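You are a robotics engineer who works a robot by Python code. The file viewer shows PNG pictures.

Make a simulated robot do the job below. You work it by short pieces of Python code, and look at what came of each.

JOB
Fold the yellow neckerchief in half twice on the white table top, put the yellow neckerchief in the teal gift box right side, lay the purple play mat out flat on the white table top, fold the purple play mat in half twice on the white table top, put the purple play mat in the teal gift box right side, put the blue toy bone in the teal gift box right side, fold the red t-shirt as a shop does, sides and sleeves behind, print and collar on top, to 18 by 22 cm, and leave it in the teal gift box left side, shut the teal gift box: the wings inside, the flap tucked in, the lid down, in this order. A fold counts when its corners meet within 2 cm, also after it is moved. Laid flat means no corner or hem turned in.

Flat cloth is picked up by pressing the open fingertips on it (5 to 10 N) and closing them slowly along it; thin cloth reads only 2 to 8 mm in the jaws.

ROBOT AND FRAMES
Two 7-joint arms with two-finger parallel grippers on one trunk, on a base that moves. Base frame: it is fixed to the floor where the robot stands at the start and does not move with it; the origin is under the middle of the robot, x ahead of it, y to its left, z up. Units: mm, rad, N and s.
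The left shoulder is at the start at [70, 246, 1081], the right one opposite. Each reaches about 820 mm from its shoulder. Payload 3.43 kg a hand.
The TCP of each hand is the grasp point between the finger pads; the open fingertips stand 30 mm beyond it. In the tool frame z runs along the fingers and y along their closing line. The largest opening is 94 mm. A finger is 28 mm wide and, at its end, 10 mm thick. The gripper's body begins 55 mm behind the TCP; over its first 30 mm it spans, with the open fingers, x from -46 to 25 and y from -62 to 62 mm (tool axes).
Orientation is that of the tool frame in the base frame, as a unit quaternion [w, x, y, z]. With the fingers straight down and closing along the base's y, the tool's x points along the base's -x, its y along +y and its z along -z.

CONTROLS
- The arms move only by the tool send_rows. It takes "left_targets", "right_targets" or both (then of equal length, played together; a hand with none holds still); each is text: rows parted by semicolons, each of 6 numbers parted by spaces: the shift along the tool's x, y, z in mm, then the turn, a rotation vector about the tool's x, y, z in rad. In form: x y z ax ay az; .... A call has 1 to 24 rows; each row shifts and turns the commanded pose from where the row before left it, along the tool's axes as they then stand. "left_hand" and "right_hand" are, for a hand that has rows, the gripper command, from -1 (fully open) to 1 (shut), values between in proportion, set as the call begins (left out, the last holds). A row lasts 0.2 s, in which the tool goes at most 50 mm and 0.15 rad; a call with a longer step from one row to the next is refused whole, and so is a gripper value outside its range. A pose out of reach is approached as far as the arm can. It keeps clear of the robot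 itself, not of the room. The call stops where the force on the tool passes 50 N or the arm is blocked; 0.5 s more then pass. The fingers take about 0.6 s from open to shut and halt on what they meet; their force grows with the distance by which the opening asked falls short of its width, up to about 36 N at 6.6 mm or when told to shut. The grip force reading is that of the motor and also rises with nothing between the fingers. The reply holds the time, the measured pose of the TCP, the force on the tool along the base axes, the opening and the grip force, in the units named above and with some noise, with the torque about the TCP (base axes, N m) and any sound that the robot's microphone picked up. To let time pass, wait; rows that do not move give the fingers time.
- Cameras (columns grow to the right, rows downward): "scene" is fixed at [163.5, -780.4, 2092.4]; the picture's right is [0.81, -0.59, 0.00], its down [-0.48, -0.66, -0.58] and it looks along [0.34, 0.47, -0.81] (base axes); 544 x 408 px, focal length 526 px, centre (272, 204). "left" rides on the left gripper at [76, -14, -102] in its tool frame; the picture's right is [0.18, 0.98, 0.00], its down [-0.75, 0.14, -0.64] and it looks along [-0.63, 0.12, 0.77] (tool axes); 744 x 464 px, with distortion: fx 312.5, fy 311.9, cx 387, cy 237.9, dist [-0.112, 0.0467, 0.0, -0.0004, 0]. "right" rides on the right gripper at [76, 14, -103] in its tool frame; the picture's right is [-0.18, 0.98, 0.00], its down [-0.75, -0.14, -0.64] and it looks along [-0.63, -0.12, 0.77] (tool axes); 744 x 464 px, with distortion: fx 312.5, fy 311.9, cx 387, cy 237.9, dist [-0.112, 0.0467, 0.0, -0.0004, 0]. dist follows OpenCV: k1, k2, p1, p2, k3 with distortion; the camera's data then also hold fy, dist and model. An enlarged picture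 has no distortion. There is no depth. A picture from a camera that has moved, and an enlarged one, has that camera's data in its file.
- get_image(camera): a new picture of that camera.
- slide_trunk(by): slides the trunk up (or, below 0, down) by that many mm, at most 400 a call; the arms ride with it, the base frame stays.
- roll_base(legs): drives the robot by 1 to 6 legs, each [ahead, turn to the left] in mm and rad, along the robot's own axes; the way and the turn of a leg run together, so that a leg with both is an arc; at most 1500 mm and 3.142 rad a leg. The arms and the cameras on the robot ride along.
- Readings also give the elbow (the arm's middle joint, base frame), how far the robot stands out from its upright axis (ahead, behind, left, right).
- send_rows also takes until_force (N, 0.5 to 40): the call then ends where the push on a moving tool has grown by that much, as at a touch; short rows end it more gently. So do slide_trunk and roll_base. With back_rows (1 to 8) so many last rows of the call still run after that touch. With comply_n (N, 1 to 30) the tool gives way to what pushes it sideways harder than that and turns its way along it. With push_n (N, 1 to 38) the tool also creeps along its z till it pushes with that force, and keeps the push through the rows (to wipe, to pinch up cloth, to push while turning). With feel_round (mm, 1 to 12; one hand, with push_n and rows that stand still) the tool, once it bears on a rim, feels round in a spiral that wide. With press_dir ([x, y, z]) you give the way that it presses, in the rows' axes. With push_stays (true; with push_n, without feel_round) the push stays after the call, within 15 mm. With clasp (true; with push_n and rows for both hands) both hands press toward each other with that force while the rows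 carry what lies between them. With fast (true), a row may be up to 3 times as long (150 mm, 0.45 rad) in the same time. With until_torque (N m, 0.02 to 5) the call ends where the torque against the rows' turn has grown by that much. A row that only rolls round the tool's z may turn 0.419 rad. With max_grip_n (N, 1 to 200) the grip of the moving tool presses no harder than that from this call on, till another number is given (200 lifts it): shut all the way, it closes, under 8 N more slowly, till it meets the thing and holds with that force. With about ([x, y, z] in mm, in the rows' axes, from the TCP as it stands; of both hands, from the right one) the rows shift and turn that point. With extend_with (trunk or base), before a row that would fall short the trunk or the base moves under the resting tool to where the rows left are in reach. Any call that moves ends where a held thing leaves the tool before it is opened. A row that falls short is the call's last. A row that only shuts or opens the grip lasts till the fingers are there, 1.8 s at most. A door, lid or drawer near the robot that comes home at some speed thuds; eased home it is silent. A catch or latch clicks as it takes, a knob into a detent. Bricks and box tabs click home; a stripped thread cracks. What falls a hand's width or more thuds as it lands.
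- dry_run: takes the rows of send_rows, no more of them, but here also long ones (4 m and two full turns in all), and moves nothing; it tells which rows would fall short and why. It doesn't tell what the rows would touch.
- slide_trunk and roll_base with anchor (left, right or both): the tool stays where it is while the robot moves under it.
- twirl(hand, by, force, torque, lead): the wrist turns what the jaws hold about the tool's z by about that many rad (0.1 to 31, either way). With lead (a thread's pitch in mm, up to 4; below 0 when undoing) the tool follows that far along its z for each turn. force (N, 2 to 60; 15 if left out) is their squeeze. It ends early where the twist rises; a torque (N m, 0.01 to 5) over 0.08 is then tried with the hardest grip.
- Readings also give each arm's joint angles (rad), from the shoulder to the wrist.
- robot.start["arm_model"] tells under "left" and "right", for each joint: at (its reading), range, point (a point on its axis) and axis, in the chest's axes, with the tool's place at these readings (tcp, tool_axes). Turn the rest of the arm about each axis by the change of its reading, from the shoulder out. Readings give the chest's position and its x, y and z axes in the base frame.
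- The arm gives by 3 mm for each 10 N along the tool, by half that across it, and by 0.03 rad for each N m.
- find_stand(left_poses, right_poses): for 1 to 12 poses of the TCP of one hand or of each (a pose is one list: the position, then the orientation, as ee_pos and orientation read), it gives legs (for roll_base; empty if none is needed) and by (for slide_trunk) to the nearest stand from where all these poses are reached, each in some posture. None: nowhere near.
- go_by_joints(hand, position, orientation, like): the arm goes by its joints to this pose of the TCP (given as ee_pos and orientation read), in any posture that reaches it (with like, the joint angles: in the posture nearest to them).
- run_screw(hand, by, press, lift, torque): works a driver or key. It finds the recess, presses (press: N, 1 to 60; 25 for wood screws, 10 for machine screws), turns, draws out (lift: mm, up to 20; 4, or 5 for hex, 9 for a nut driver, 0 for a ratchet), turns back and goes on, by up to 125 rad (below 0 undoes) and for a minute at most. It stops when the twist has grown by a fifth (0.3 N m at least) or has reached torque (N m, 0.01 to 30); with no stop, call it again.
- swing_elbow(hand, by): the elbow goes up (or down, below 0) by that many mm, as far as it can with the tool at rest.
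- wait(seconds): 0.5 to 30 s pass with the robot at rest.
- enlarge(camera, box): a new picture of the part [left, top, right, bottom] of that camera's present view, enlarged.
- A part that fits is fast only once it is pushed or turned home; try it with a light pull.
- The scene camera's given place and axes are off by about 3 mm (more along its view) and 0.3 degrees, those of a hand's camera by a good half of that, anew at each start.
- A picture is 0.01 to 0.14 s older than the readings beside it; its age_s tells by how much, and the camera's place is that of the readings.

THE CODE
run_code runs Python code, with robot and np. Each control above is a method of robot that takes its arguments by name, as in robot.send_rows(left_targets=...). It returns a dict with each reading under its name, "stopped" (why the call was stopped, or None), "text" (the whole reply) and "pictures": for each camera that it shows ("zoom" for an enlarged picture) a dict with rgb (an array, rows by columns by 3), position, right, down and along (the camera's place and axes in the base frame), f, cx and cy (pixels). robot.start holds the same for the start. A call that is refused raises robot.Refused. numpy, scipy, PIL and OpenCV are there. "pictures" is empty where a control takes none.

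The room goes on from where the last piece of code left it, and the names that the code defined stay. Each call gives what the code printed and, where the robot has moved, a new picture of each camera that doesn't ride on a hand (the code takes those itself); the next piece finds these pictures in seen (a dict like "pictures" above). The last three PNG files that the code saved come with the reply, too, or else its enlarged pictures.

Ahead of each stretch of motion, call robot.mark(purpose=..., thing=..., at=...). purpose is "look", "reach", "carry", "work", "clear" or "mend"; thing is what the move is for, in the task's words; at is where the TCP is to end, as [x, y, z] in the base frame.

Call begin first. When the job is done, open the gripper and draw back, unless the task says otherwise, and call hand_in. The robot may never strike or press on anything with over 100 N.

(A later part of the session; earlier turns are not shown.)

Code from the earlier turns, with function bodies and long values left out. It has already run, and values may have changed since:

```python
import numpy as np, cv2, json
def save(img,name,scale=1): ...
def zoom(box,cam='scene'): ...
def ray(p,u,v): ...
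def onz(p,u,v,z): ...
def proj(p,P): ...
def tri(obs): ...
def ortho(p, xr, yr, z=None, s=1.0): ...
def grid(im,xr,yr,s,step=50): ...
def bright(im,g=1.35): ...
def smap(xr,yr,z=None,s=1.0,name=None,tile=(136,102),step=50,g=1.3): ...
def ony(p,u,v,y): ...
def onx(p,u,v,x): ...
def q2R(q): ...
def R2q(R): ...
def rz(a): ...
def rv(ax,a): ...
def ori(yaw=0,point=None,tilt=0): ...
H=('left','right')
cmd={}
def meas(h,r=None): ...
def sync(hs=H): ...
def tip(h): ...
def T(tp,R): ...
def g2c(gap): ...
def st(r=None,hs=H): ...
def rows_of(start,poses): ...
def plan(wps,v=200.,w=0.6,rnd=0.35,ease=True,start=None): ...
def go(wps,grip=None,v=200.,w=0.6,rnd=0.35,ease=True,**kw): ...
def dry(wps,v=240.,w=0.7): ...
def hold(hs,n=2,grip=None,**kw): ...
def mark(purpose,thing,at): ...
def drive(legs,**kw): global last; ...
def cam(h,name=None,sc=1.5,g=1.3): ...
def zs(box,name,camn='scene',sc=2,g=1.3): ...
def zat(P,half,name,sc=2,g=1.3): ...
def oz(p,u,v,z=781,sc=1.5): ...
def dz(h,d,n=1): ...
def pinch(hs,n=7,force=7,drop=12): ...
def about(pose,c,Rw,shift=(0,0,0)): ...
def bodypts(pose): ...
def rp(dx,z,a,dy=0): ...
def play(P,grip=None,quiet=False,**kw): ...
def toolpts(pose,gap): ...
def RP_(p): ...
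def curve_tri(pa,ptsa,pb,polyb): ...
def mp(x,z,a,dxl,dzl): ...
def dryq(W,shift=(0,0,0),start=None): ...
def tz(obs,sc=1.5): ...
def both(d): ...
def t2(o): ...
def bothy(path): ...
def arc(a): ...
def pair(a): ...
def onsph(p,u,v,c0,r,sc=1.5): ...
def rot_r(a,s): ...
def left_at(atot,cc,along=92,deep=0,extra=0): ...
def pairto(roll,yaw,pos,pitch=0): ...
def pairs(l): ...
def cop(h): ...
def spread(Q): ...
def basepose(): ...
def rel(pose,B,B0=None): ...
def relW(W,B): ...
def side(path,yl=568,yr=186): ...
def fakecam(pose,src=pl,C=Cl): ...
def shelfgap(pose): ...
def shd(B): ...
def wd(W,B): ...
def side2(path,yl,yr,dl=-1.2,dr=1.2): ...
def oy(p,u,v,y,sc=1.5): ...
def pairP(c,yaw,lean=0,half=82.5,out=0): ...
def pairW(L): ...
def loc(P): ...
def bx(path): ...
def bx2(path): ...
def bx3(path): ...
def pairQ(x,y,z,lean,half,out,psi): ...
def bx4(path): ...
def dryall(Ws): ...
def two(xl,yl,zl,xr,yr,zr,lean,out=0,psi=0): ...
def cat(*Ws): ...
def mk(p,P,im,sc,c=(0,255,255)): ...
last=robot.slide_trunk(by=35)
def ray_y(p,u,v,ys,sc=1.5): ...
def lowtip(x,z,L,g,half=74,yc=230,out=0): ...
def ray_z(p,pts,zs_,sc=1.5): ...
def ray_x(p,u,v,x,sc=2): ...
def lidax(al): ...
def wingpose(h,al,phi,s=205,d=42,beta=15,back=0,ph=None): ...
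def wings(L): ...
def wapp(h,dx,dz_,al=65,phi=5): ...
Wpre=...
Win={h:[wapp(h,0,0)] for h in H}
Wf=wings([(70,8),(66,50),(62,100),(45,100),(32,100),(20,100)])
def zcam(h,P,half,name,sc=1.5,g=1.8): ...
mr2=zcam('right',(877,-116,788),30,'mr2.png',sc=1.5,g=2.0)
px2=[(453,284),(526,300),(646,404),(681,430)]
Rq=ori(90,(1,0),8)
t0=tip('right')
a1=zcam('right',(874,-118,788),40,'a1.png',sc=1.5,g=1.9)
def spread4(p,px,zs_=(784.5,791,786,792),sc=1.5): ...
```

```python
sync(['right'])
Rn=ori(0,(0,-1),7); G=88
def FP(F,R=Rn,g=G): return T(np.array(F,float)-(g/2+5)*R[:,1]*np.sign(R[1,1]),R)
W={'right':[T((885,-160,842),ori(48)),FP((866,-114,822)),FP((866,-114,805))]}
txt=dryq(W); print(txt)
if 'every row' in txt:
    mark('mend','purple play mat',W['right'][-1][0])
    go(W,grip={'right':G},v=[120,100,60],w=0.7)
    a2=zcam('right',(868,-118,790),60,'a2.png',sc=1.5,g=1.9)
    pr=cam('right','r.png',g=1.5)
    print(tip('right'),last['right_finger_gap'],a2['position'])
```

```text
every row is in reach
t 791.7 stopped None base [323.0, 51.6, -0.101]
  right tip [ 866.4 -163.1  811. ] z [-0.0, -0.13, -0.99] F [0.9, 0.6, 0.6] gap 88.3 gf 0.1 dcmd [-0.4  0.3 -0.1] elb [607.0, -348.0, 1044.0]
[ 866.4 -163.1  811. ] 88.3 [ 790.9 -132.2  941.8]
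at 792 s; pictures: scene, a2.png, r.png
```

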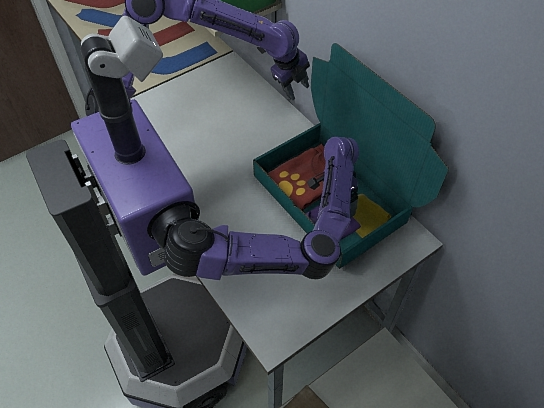

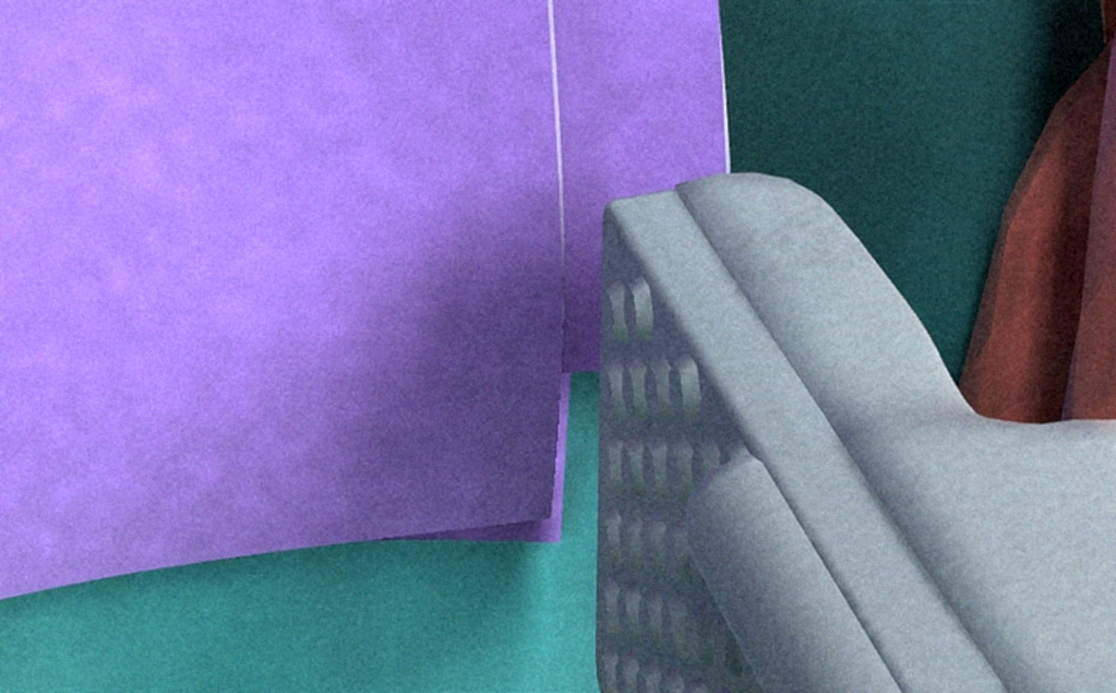

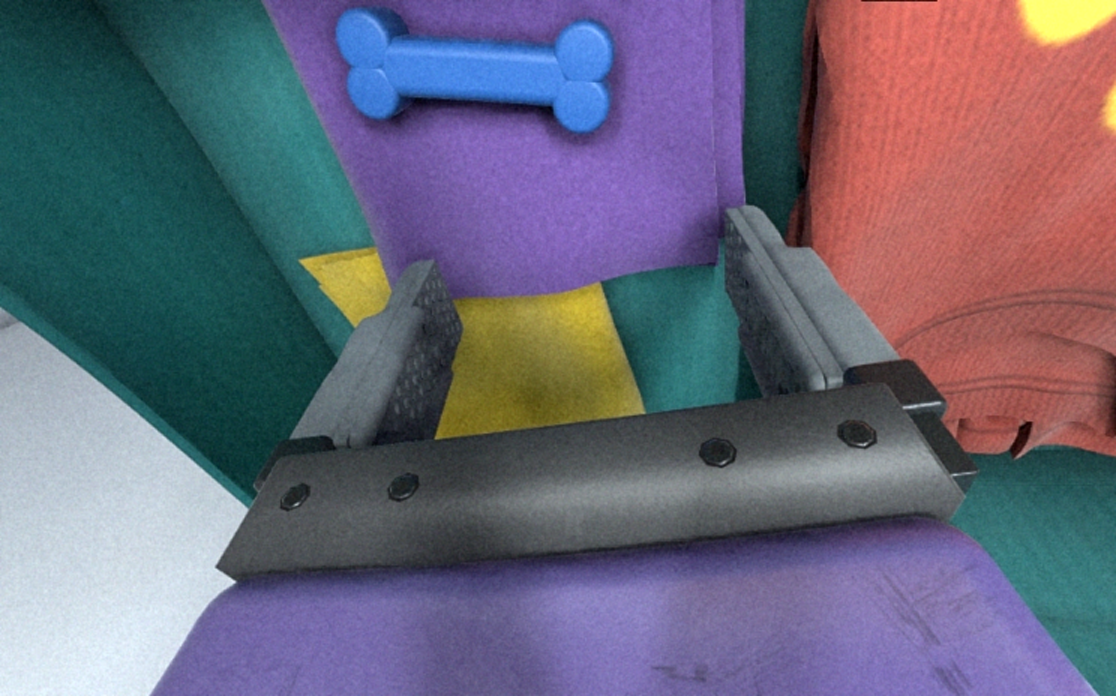

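```python
A_=t2([(a2,560,542,1.5),(a1,345,307,1.5)]); B_=t2([(a2,551,517,1.5),(a1,443,329,1.5)]); print(A_,B_)
D_=t2([(a2,738,368,1.5),(a1,703,537,1.5)]); print('D',D_, np.linalg.norm(A_[0]-D_[0]).round(1), np.linalg.norm((A_[0]-D_[0])[:2]).round(1))
print('B edge',[oz(a2,u,v,792).round(1) for u,v in ((550,0),(560,200),(563,372))])
print('D edge',[oz(a2,u,v,791).round(1) for u,v in ((720,0),(729,172))])
print('pad edge',oz(a2,604,207,805.6).round(1),oz(a2,597,680,805.6).round(1),'outer',oz(a2,770,175,805).round(1))
print('shirt',oz(a2,965,390,790).round(1),oz(a2,1065,415,808).round(1))
```

```text
(array([ 884.3, -117.4,  781.6]), [1.0, 1.0]) (array([ 879.6, -118.4,  786.4]), [0.9, 0.9])
D (array([ 868.4, -108.6,  791. ]), [1.1, 1.1]) 20.5 18.2
B edge [array([ 846.3, -118.3,  792. ]), array([ 857.4, -117.8,  792. ]), array([ 867.8, -117.6,  792. ])]
D edge [array([ 847.9, -109.5,  791. ]), array([ 857.5, -108.7,  791. ])]
pad edge [ 852.  -116.9  805.6] [ 880.2 -117.   805.6] outer [ 851.7 -108.9  805. ]
shirt [872.8 -95.  790. ] [865.2 -94.5 808. ]
at 792 s; pictures: none, as the robot has not moved
```

```python
sync(['right']); p,R=cmd['right']
mark('mend','purple play mat',p+np.array([8,0.6,-17]))
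go({'right':[(p+np.array([-1,0.7,-12]),R)]},v=50,quiet=True)
play({'right':dz('right',[0,0,-10],3)},until_force=3.5); print('touch',tip('right'))
hold(['right'],1,push_n=4,quiet=True); sync(['right'])
a3=zcam('right',(868,-118,790),60,'a3.png',sc=1.5,g=1.9)
play({'right':dz('right',[8,-1,0],4)},push_n=4); sync(['right'])
a4=zcam('right',(872,-118,790),60,'a4.png',sc=1.5,g=1.9)
pr=cam('right','r.png',g=1.5)
```

```text
t 794.1 stopped stopped in row 3 (right hand): the force on the tool changed by as much as was asked; the commanded pose now lies on the row's line, as far along as the tool got base [323.0, 51.6, -0.101]
  right tip [ 865.3 -161.7  792.2] z [-0.0, -0.12, -0.99] F [1.2, 0.5, 2.4] gap 88.3 gf 0.0 dcmd [0. 0. 0.] elb [606.0, -346.0, 1037.0]
touch [ 865.3 -161.7  792.2]
t 795.9 stopped None base [323.0, 51.6, -0.101]
  right tip [ 872.5 -163.1  792. ] z [-0.0, -0.12, -0.99] F [-0.5, 0.5, 3.6] gap 88.3 gf 0.1 dcmd [0. 0. 0.] elb [609.0, -342.0, 1038.0]
at 796 s; pictures: scene, a3.png, a4.png, r.png
```

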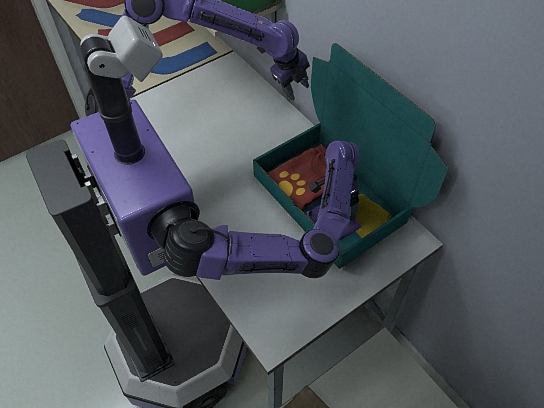

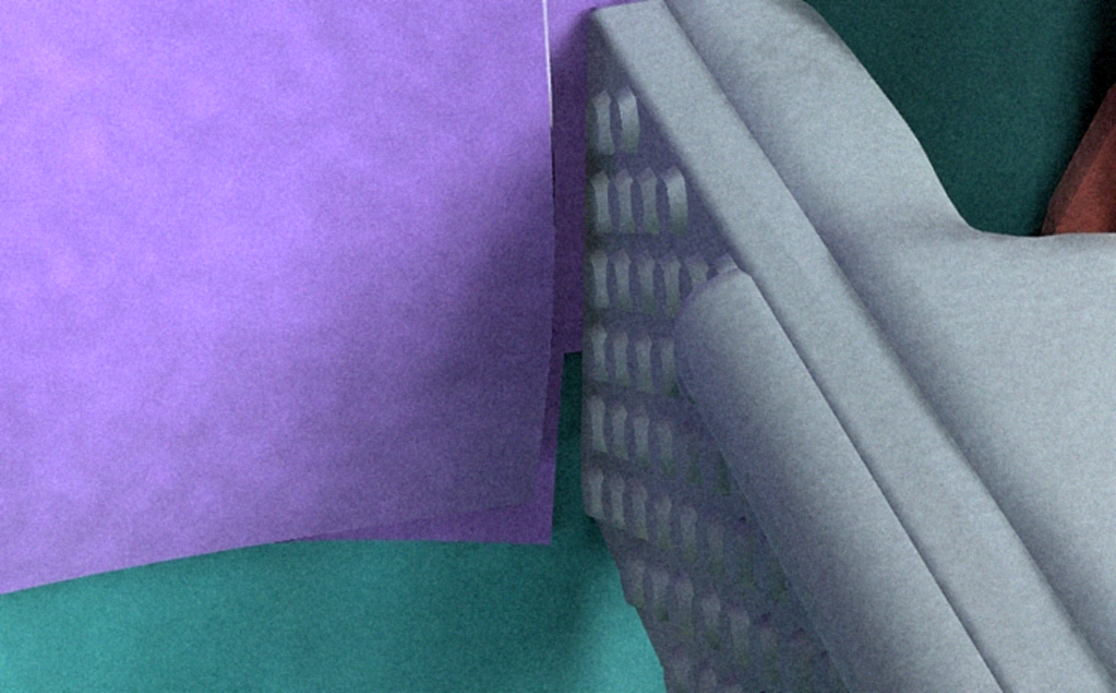

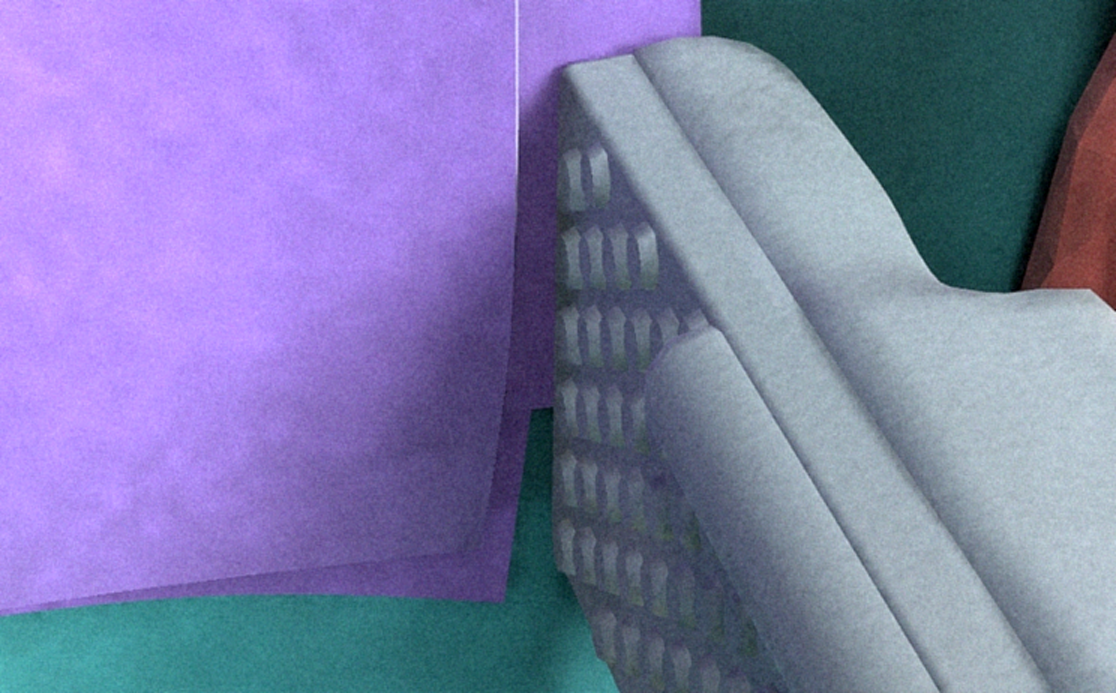

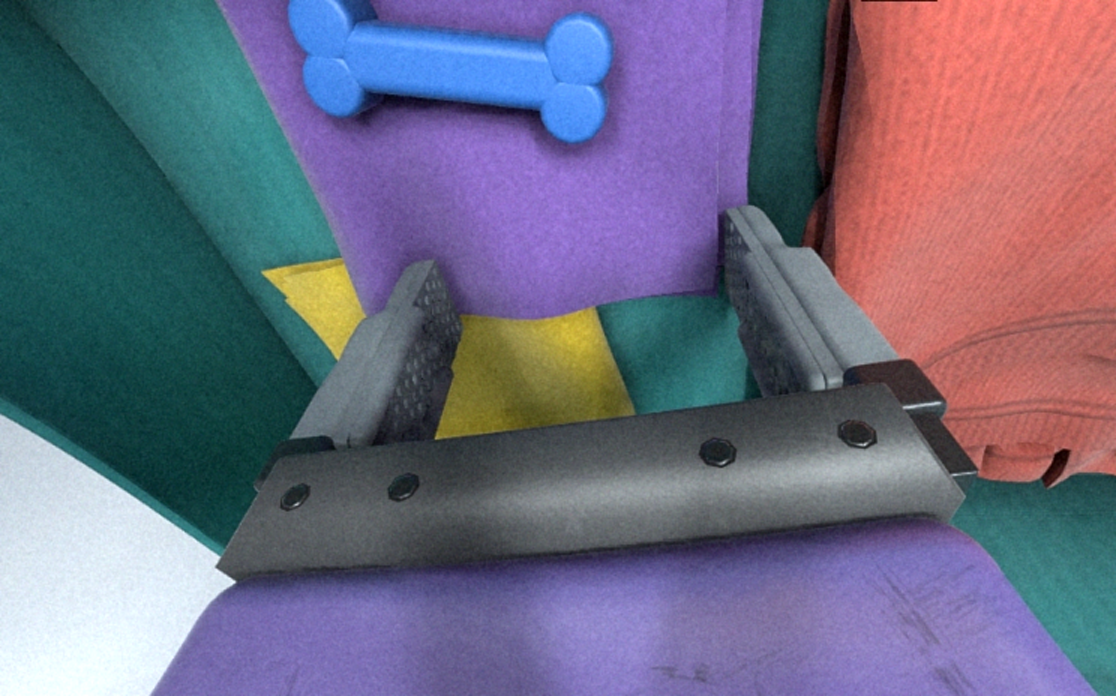

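```python
for nm,p_,uv in (('before',a3,((551,543),(533,502),(582,351))),('after',a4,((504,602),(478,548),(552,406)))):
    print(nm,'A',oz(p_,*uv[0],782).round(1),'B',oz(p_,*uv[1],786).round(1),'inner edge',oz(p_,*uv[2],783.5).round(1))
print('D edge y',oz(a4,701,20,785).round(1))
play({'right':dz('right',[1,-6,0],3)},push_n=4); sync(['right'])
a5=zcam('right',(872,-122,790),70,'a5.png',sc=1.5,g=1.9)
pr=cam('right','r.png',g=1.5)
```

```text
before A [ 884.9 -116.9  782. ] B [ 879.3 -118.3  786. ] inner edge [ 871.4 -115.4  783.5]
after A [ 892.2 -119.3  782. ] B [ 885.7 -121.1  786. ] inner edge [ 878.6 -116.9  783.5]
D edge y [ 857.  -110.2  785. ]
t 797.3 stopped None base [323.0, 51.6, -0.101]
  right tip [ 874.1 -168.4  792. ] z [-0.0, -0.12, -0.99] F [0.2, 1.4, 3.5] gap 87.6 gf 0.3 dcmd [0. 0. 0.] elb [608.0, -344.0, 1039.0]
at 797 s; pictures: scene, a5.png, r.png
```

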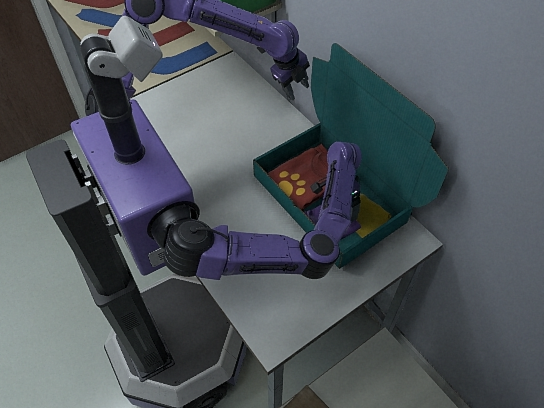

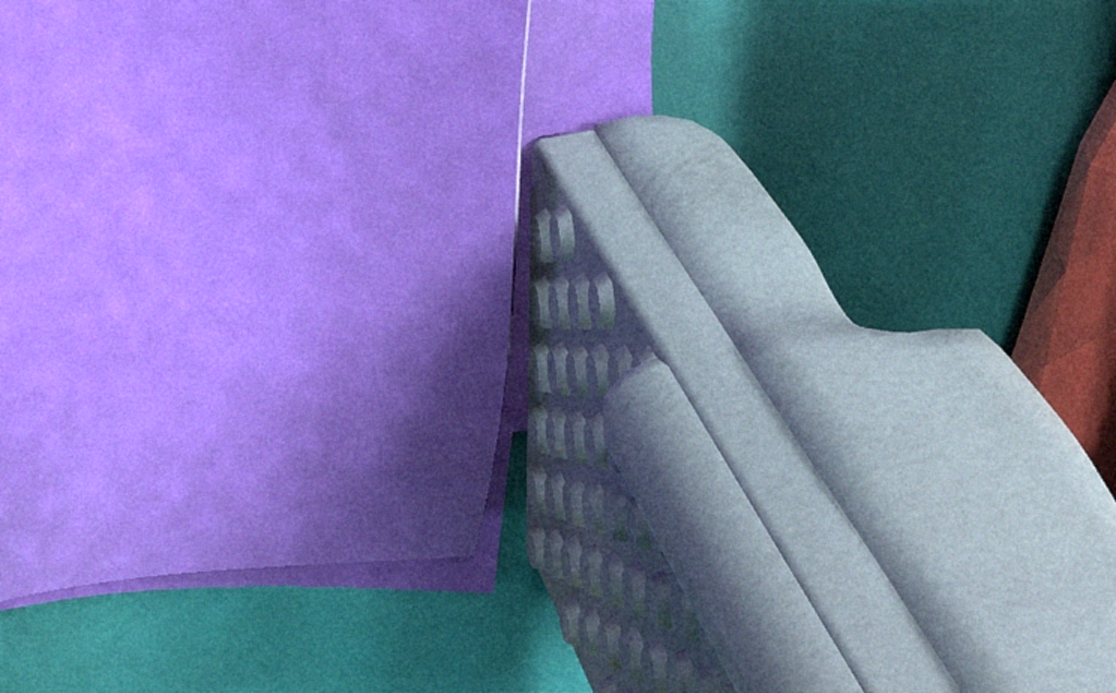

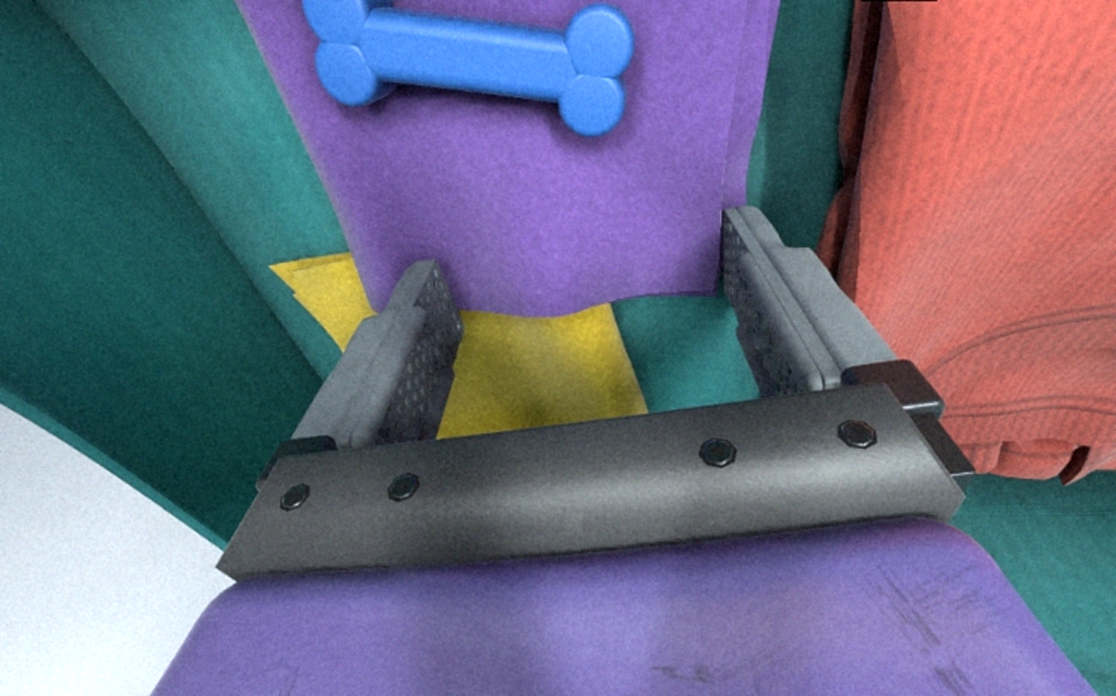

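```python
p,R=cmd['right']
mark('clear','purple play mat',p+np.array([15,-10,55]))
go({'right':[(p+np.array([0,0.8,6]),R),(p+np.array([2,1,22]),R),(p+np.array([10,-22,50]),ori(10))]},v=[20,70,110],grip=None)
a6=zcam('right',(880,-120,790),40,'a6.png',sc=1.5,g=1.9)
print(a6['position'])
```

```text
t 799.1 stopped None base [323.0, 51.6, -0.101]
  right tip [ 884.5 -188.   841.3] z [0.0, -0.01, -1.0] F [1.0, 0.5, -0.3] gap 87.6 gf 0.1 dcmd [-0.4  0.9  0.5] elb [599.0, -364.0, 1054.0]
[ 807.2 -186.2  974.7]
at 799 s; pictures: scene, a6.png
```

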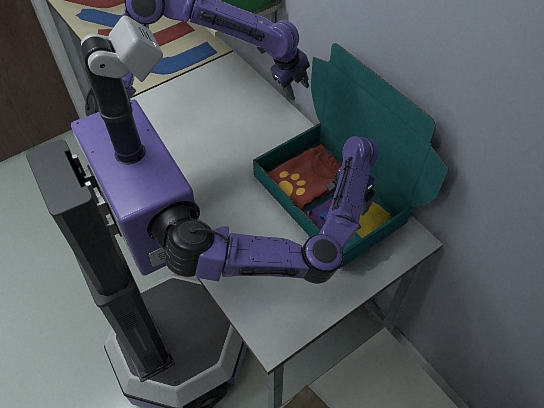

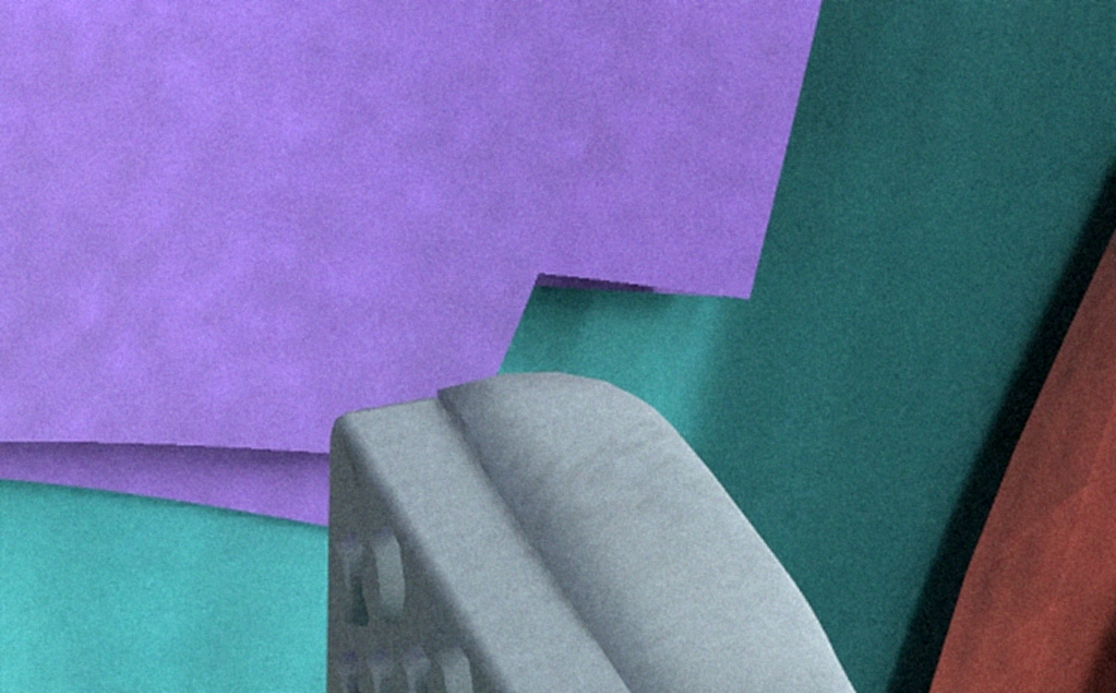

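```python
mark('reach','teal gift box',Wpre['right'][-1][0])
go({'right':[T((888,-200,880),ori(28,(1,0),4))]},grip={'right':44},v=150,w=0.7)
a7=zcam('right',(882,-120,790),30,'a7.png',sc=1.5,g=1.9)
go({'right':[T((900,-222,975),ori(88,(1,0),14))]},v=200,w=0.72)
a8=zcam('right',(882,-120,790),26,'a8.png',sc=1.5,g=1.9)
print(a7['position'],a8['position'])
```

```text
t 800.4 stopped None base [323.0, 51.6, -0.101]
  right tip [ 888.3 -200.7  879.2] z [0.07, -0.01, -1.0] F [0.1, 0.8, 0.0] gap 44.4 gf 0.0 dcmd [-0.3  0.5  0.8] elb [591.0, -378.0, 1062.0]
t 802.9 stopped None base [323.0, 51.6, -0.101]
  right tip [ 900.1 -221.6  974.2] z [0.24, -0.01, -0.97] F [0.2, 1.1, 0.1] gap 44.4 gf 0.0 dcmd [-0.2 -0.6  0.8] elb [581.0, -394.0, 1078.0]
[ 805.8 -223.2 1007.4] [ 852.3 -296.7 1100.3]
at 803 s; pictures: scene, a7.png, a8.png
```

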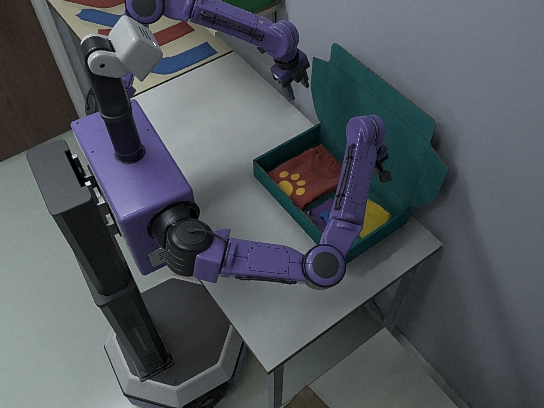

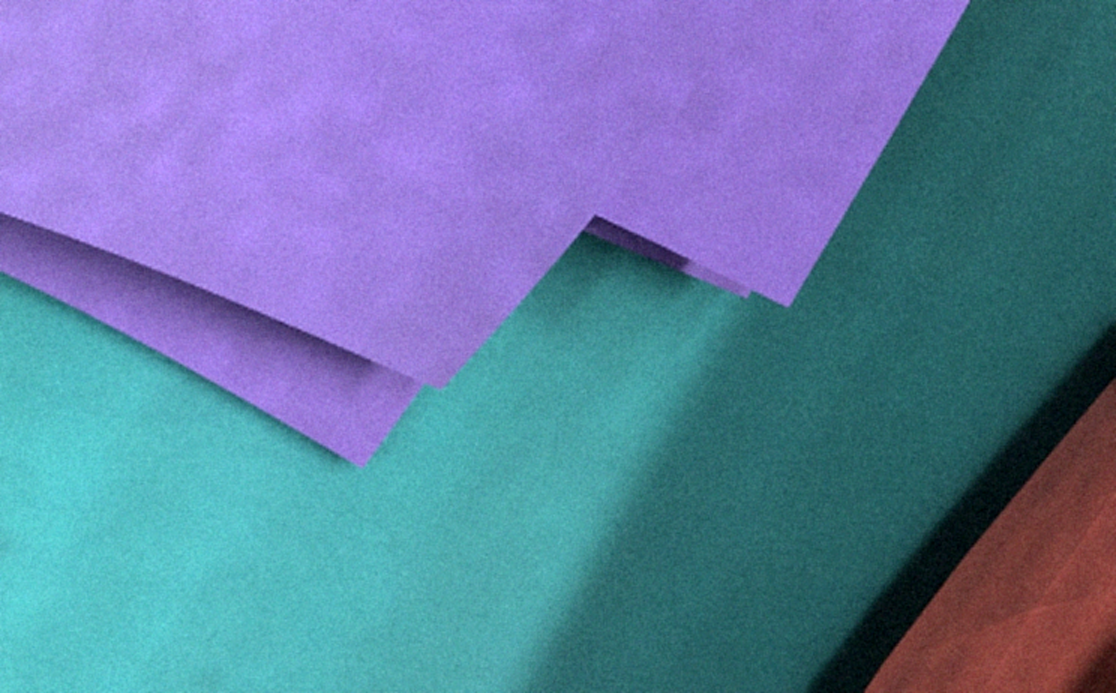

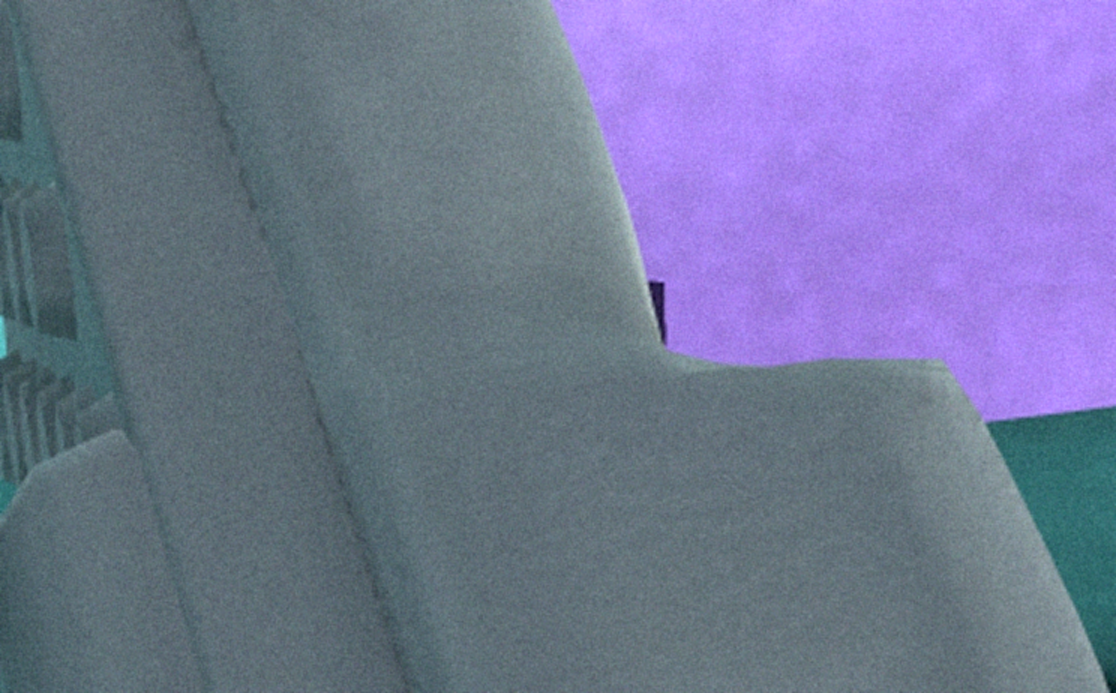

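```python
print('D',t2([(a7,789,306,1.5),(a6,750,298,1.5)]),'notch',t2([(a7,595,215,1.5),(a6,539,274,1.5),(a8,664,283,1.5)]))
for zD in (788,790,792,794):
    Q=spread4(a7,[(362,467),(441,389),(747,298),(789,306)],(784.5,789.5,785.5,zD))
ms3=zat((882,-120,788),18,'ms3.png',sc=2,g=1.9)
```

```text
D (array([ 877.1, -111.8,  789.8]), [0.2, 0.2]) notch (array([ 877. , -120.7,  785.9]), [0.5, 0.7, 1.1])
[[891.1, -123.0, 784.5], [884.9, -123.9, 789.5], [878.5, -111.6, 785.5], [877.4, -111.0, 788.0]]
[[ 0.   8.  17.  18.5]
 [ 8.   0.  14.4 15. ]
 [17.  14.4  0.   2.8]
 [18.5 15.   2.8  0. ]]
[[891.1, -123.0, 784.5], [884.9, -123.9, 789.5], [878.5, -111.6, 785.5], [876.8, -112.0, 790.0]]
[[ 0.   8.  17.  18.9]
 [ 8.   0.  14.4 14.4]
 [17.  14.4  0.   4.8]
 [18.9 14.4  4.8  0. ]]
[[891.1, -123.0, 784.5], [884.9, -123.9, 789.5], [878.5, -111.6, 785.5], [876.1, -113.0, 792.0]]
[[ 0.   8.  17.  19.5]
 [ 8.   0.  14.4 14.2]
 [17.  14.4  0.   7.1]
 [19.5 14.2  7.1  0. ]]
[[891.1, -123.0, 784.5], [884.9, -123.9, 789.5], [878.5, -111.6, 785.5], [875.5, -114.1, 794.0]]
[[ 0.   8.  17.  20.3]
 [ 8.   0.  14.4 14.3]
 [17.  14.4  0.   9.3]
 [20.3 14.3  9.3  0. ]]
at 803 s; pictures: ms3.png
```

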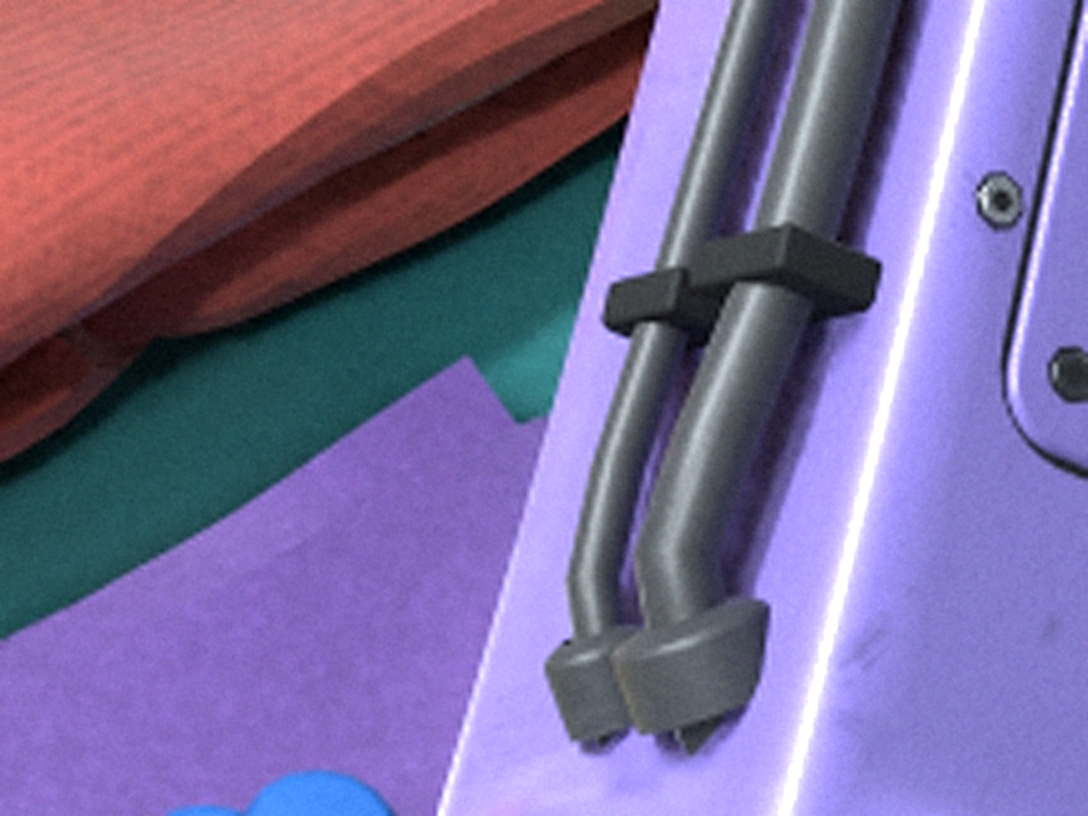

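```python
yb=oz(a1,443,329,789.3)[1]; ysh=oz(a1,438,238,784.5)[1]; sy=(yb-ysh)/4.8; print('light slope',sy)
for nm,p_,c,s_,z0 in (('a1 D',a1,(703,537),(680,398),786),('a7 B',a7,(441,389),(368,362),784.5),('a7 D',a7,(789,306),(688,262),786),('mr2 D',mr2,(681,430),(672,360),786)):
    ys=oz(p_,*s_,z0)[1]
    zz_=np.arange(785,800,0.1); e=[abs(oz(p_,*c,z)[1]-ys-sy*(z-z0)) for z in zz_]; print(nm,zz_[np.argmin(e)].round(1))
W={'right':[T((902,-240,1049),ori(90,(1,0),18))]}
go(W,v=200,quiet=True)
a9=zcam('right',(882,-120,790),22,'a9.png',sc=1.5,g=1.9); print(a9['position'])
```

```text
light slope 0.43327148481077477
a1 D 793.3
a7 B 788.7
a7 D 791.5
mr2 D 792.0
[ 847.2 -315.3 1171.2]
at 804 s; pictures: scene, a9.png
```

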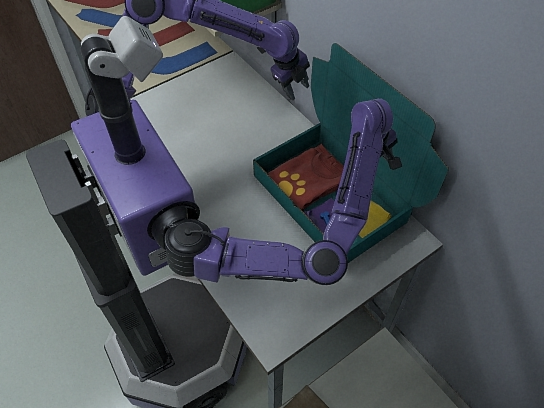

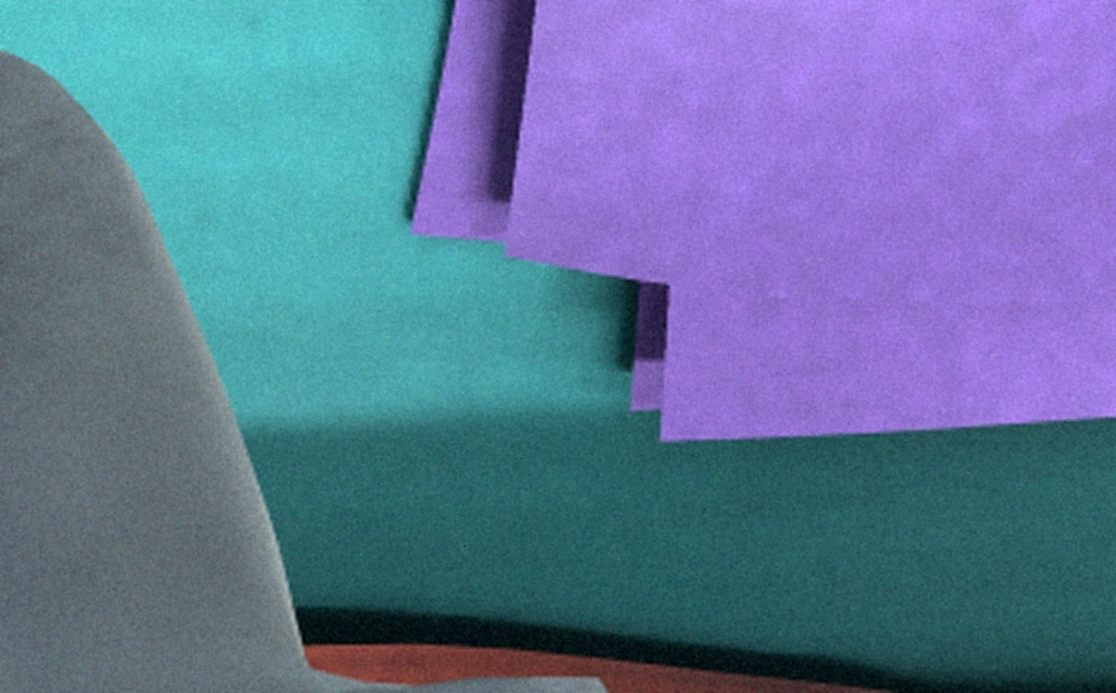

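```python
Q=[t2([(a7,*u7,1.5),(a9,*u9,1.5)]) for u7,u9 in zip([(362,467),(441,389),(747,298),(789,306)],[(412,234),(506,256),(631,410),(661,441)])]
print(Q); Q=np.array([q[0] for q in Q]); print(np.linalg.norm(Q[:,None]-Q[None],axis=2).round(1))
ys=oz(a9,655,359,786)[1]; zz_=np.arange(785,800,0.1); print('D by shadow',zz_[np.argmin([abs(oz(a9,661,441,z)[1]-ys-sy*(z-786)) for z in zz_])].round(1))
_=spread4(a9,[(412,234),(506,256),(631,410),(661,441)],(784.5,788.7,786,791.3))
```

```text
[(array([ 892.6, -122.1,  779.6]), [1.2, 1.2]), (array([ 886.7, -122.5,  783.5]), [1.2, 1.2]), (array([ 879.6, -111. ,  781.4]), [1.3, 1.3]), (array([ 877.3, -112.2,  787.7]), [1.3, 1.3])]
[[ 0.   7.1 17.2 19.9]
 [ 7.1  0.  13.7 14.6]
 [17.2 13.7  0.   6.8]
 [19.9 14.6  6.8  0. ]]
D by shadow 791.6
[[891.8, -125.8, 784.5], [886.0, -126.3, 788.7], [879.0, -114.8, 786.0], [876.9, -115.5, 791.3]]
[[ 0.   7.2 16.9 19.3]
 [ 7.2  0.  13.7 14.3]
 [16.9 13.7  0.   5.8]
 [19.3 14.3  5.8  0. ]]
at 804 s; pictures: none, as the robot has not moved
```

```python
W={h:Wpre[h][1:] for h in H}
txt=dryq(W); print(txt)
if 'every row' in txt:
    mark('reach','teal gift box wings',Wpre['right'][-1][0])
    go(W,grip={'left':42,'right':42},v=[170,110])
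    pl=cam('left','l.png',g=1.5); pr=cam('right','r.png',g=1.5)
    s=zat((1000,-100,1050),120,'s.png',sc=2,g=1.5)
```

```text
every row is in reach
t 806.3 stopped None base [323.0, 51.6, -0.101]
  left tip [ 994.5  135.  1126.7] z [0.42, -0.25, -0.87] F [-1.2, -0.3, 1.1] gap 41.3 gf 0.0 dcmd [-1.7  1.1  1.2] elb [612.0, 360.0, 1321.0]
  right tip [ 992.2 -338.2 1128.4] z [0.43, 0.25, -0.87] F [-0.8, 1.1, 0.7] gap 41.3 gf 0.1 dcmd [ 0.8 -0.9 -0.4] elb [599.0, -369.0, 1167.0]
at 806 s; pictures: scene, l.png, r.png, s.png
```

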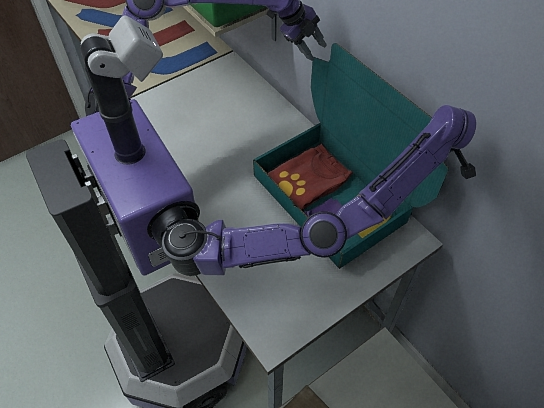

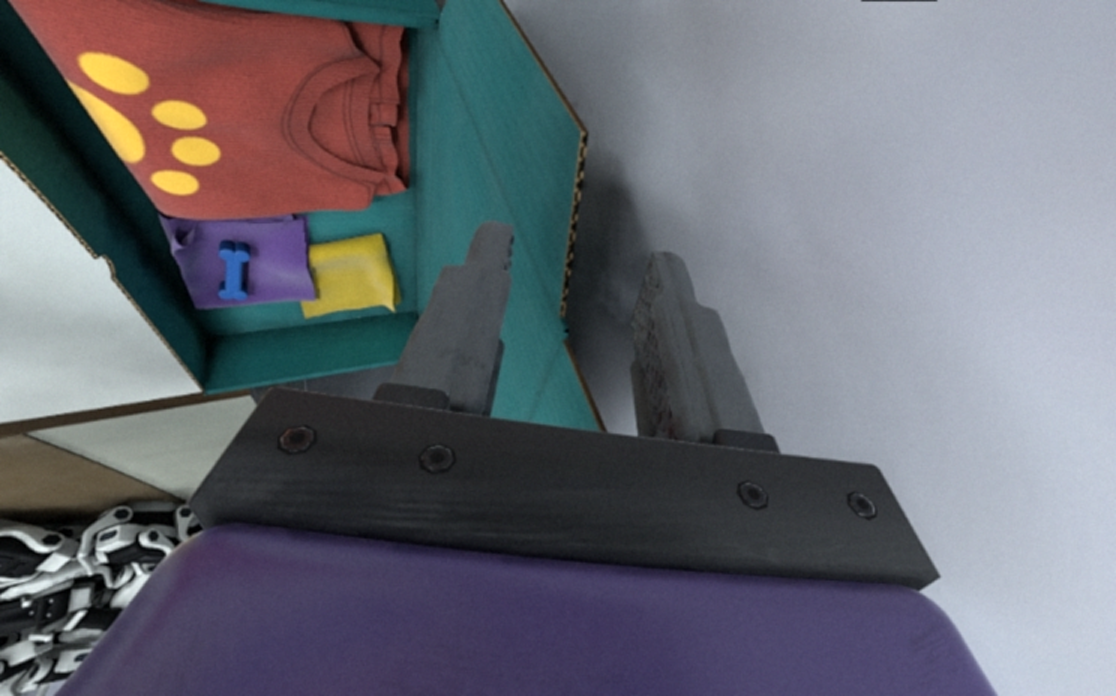

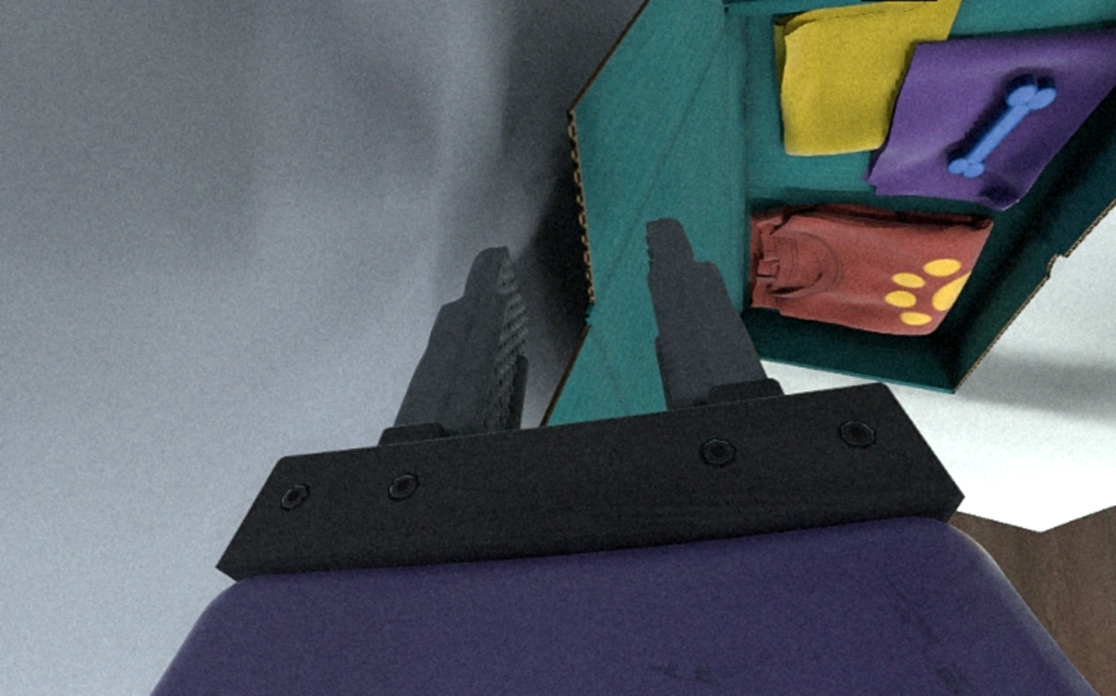

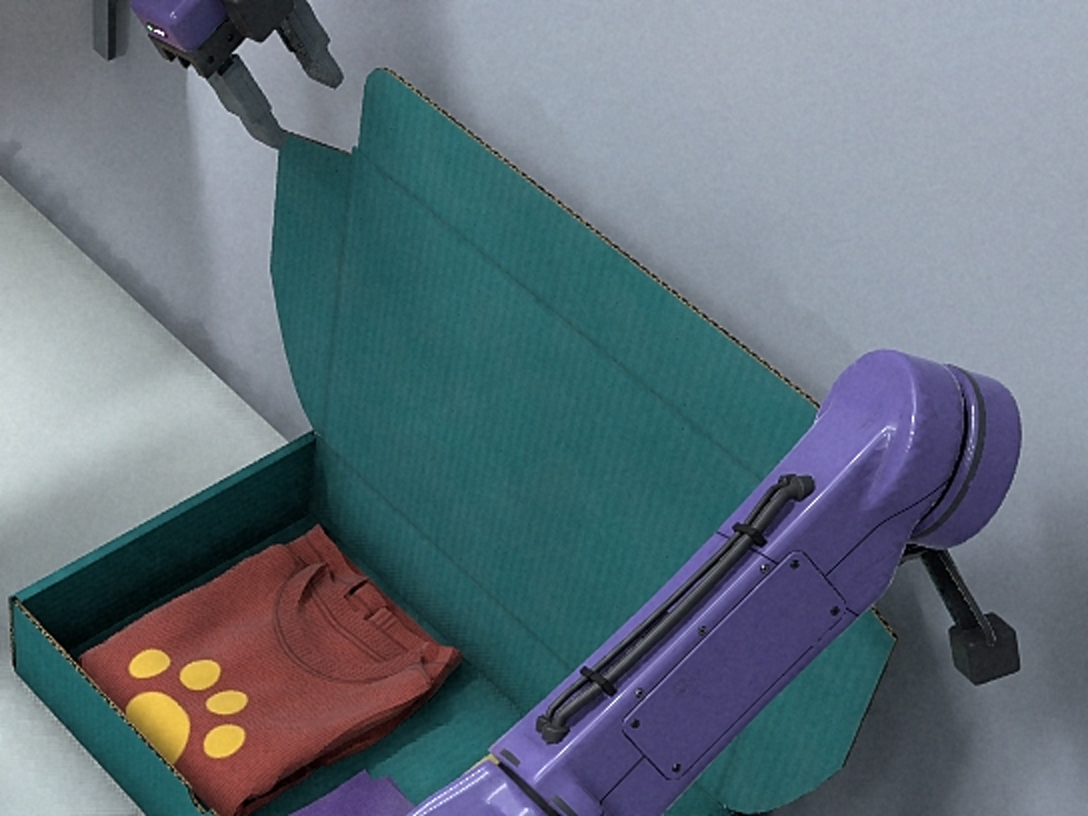

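```python
print('L outer',t2([(pl,585,133,1.5),(s,285,131,2)]),'L inner',t2([(pl,563,316,1.5),(s,352,152,2)]))
print('R outer',t2([(pr,571,112,1.5),(s,896,634,2)]))
print('L',oz(pl,585,133,1090).round(1),oz(pl,563,316,1117).round(1),'R',oz(pr,571,112,1090).round(1),oz(pr,592,303,1117).round(1))
for h in H:
    for q in Win[h]+Wf[h]: print(h,(q[0]+30*q[1][:,2]).round(0),q[1][:,2].round(2),q[1][:,1].round(2))
print(last['text'])
```

```text
L outer (array([1002.3,  163.9, 1090. ]), [0.3, 0.3]) L inner (array([1002. ,   99.3, 1115.1]), [0.7, 0.7])
R outer (array([1011.5, -363.1, 1079.9]), [4.2, 4.2])
L [1001.9  164.  1090. ] [ 999.8  102.5 1117. ] R [1002.3 -373.  1090. ] [1001.1 -309.5 1117. ]
left [1003.  136. 1066.] [ 0.4 -0.3 -0.9] [0.9 0.1 0.4]
left [ 927.  136. 1052.] [ 0.4 -0.3 -0.9] [0.9 0.1 0.3]
left [ 890.  121. 1035.] [ 0.6 -0.2 -0.8] [0.6 0.8 0.3]
left [ 870.   87. 1023.] [ 0.7  0.  -0.7] [-0.1  1.  -0.1]
left [829.  87. 977.] [ 0.9  0.  -0.5] [-0.1  1.  -0.1]
left [807.  87. 935.] [ 0.9  0.  -0.3] [-0.1  1.  -0.1]
left [796.  87. 892.] [ 1.   0.  -0.1] [-0.1  1.  -0.2]
right [1003. -339. 1066.] [ 0.4  0.3 -0.9] [-0.9  0.1 -0.4]
right [ 927. -339. 1052.] [ 0.4  0.3 -0.9] [-0.9  0.1 -0.3]
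right [ 890. -324. 1035.] [ 0.6  0.2 -0.8] [-0.6  0.8 -0.3]
right [ 870. -290. 1023.] [ 0.7 -0.  -0.7] [0.1 1.  0.1]
right [ 829. -290.  977.] [ 0.9 -0.  -0.5] [0.1 1.  0.1]
right [ 807. -290.  935.] [ 0.9 -0.  -0.3] [0.1 1.  0.1]
right [ 796. -290.  892.] [ 1.  -0.  -0.1] [0.1 1.  0.2]
t: 806.3
left_ee_pos: [981.8, 142.6, 1152.8]
left_orientation: [0.248, 0.674, 0.693, 0.058]
left_wrist_force: [-1.2, -0.3, 1.1]
left_moment: [0.08, -0.08, 0.07]
left_finger_gap: 41.3
left_finger_force: 0.0
left_joint angles: [2.485, 0.386, 0.681, 1.299, -0.38, -1.147, -0.639]
left_elbow: [612.0, 360.0, 1321.0]
right_ee_pos: [979.3, -345.8, 1154.4]
right_orientation: [0.251, -0.675, 0.691, -0.062]
right_wrist_force: [-0.8, 1.1, 0.7]
right_moment: [-0.15, -0.05, -0.08]
right_finger_gap: 41.3
right_finger_force: 0.1
right_joint angles: [1.707, 0.599, 2.112, 0.78, -1.059, -1.969, -0.822]
right_elbow: [599.0, -369.0, 1167.0]
left joints allow a turn about the tool's z of: [2.793, -4.363]
right joints allow a turn about the tool's z of: [4.014, -2.094]
trunk travel left (down, up): [-697.0, 143.0]
robot x, y, heading: [323.0, 51.6, -0.101]
stands out: [740.0, 270.0, 420.0, 460.0]
chest position: [321.8, 50.2, 1117.3]
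chest axes: [[0.9947, -0.103, 0.0], [0.103, 0.9947, 0.0002], [0.0, -0.0002, 1.0]]
at 806 s; pictures: none, as the robot has not moved
```

```python
mark('reach','teal gift box wings',Win['right'][-1][0])
go(Win,v=90)
def fm(tag=''):
    for h in H: print(tag,h,'F',np.round(np.array(last[h+'_wrist_force'])-Z0[h][0],1),'M',np.round(np.array(last[h+'_moment'])-Z0[h][1],2),'gap',last[h+'_finger_gap'],'gf',last[h+'_finger_force'])
Z0={h:(np.array(last[h+'_wrist_force']),np.array(last[h+'_moment'])) for h in H}
pl=cam('left','l0.png',g=1.5); pr=cam('right','r0.png',g=1.5)
ok=all(np.linalg.norm(Z0[h][0])<3.5 for h in H) and not last['stopped']
print(ok)
```

```text
t 807.8 stopped None base [323.0, 51.6, -0.101]
  left tip [1004.3  135.1 1064. ] z [0.42, -0.25, -0.87] F [-1.8, -0.7, 1.1] gap 41.3 gf 0.1 dcmd [-1.5  1.1  1.9] elb [626.0, 360.1, 1306.0]
  right tip [1002.7 -338.4 1066.4] z [0.43, 0.25, -0.87] F [0.2, 0.9, 0.7] gap 41.3 gf 0.1 dcmd [ 0.3 -0.7 -0.4] elb [596.0, -380.0, 1133.0]
True
at 808 s; pictures: scene, l0.png, r0.png
```

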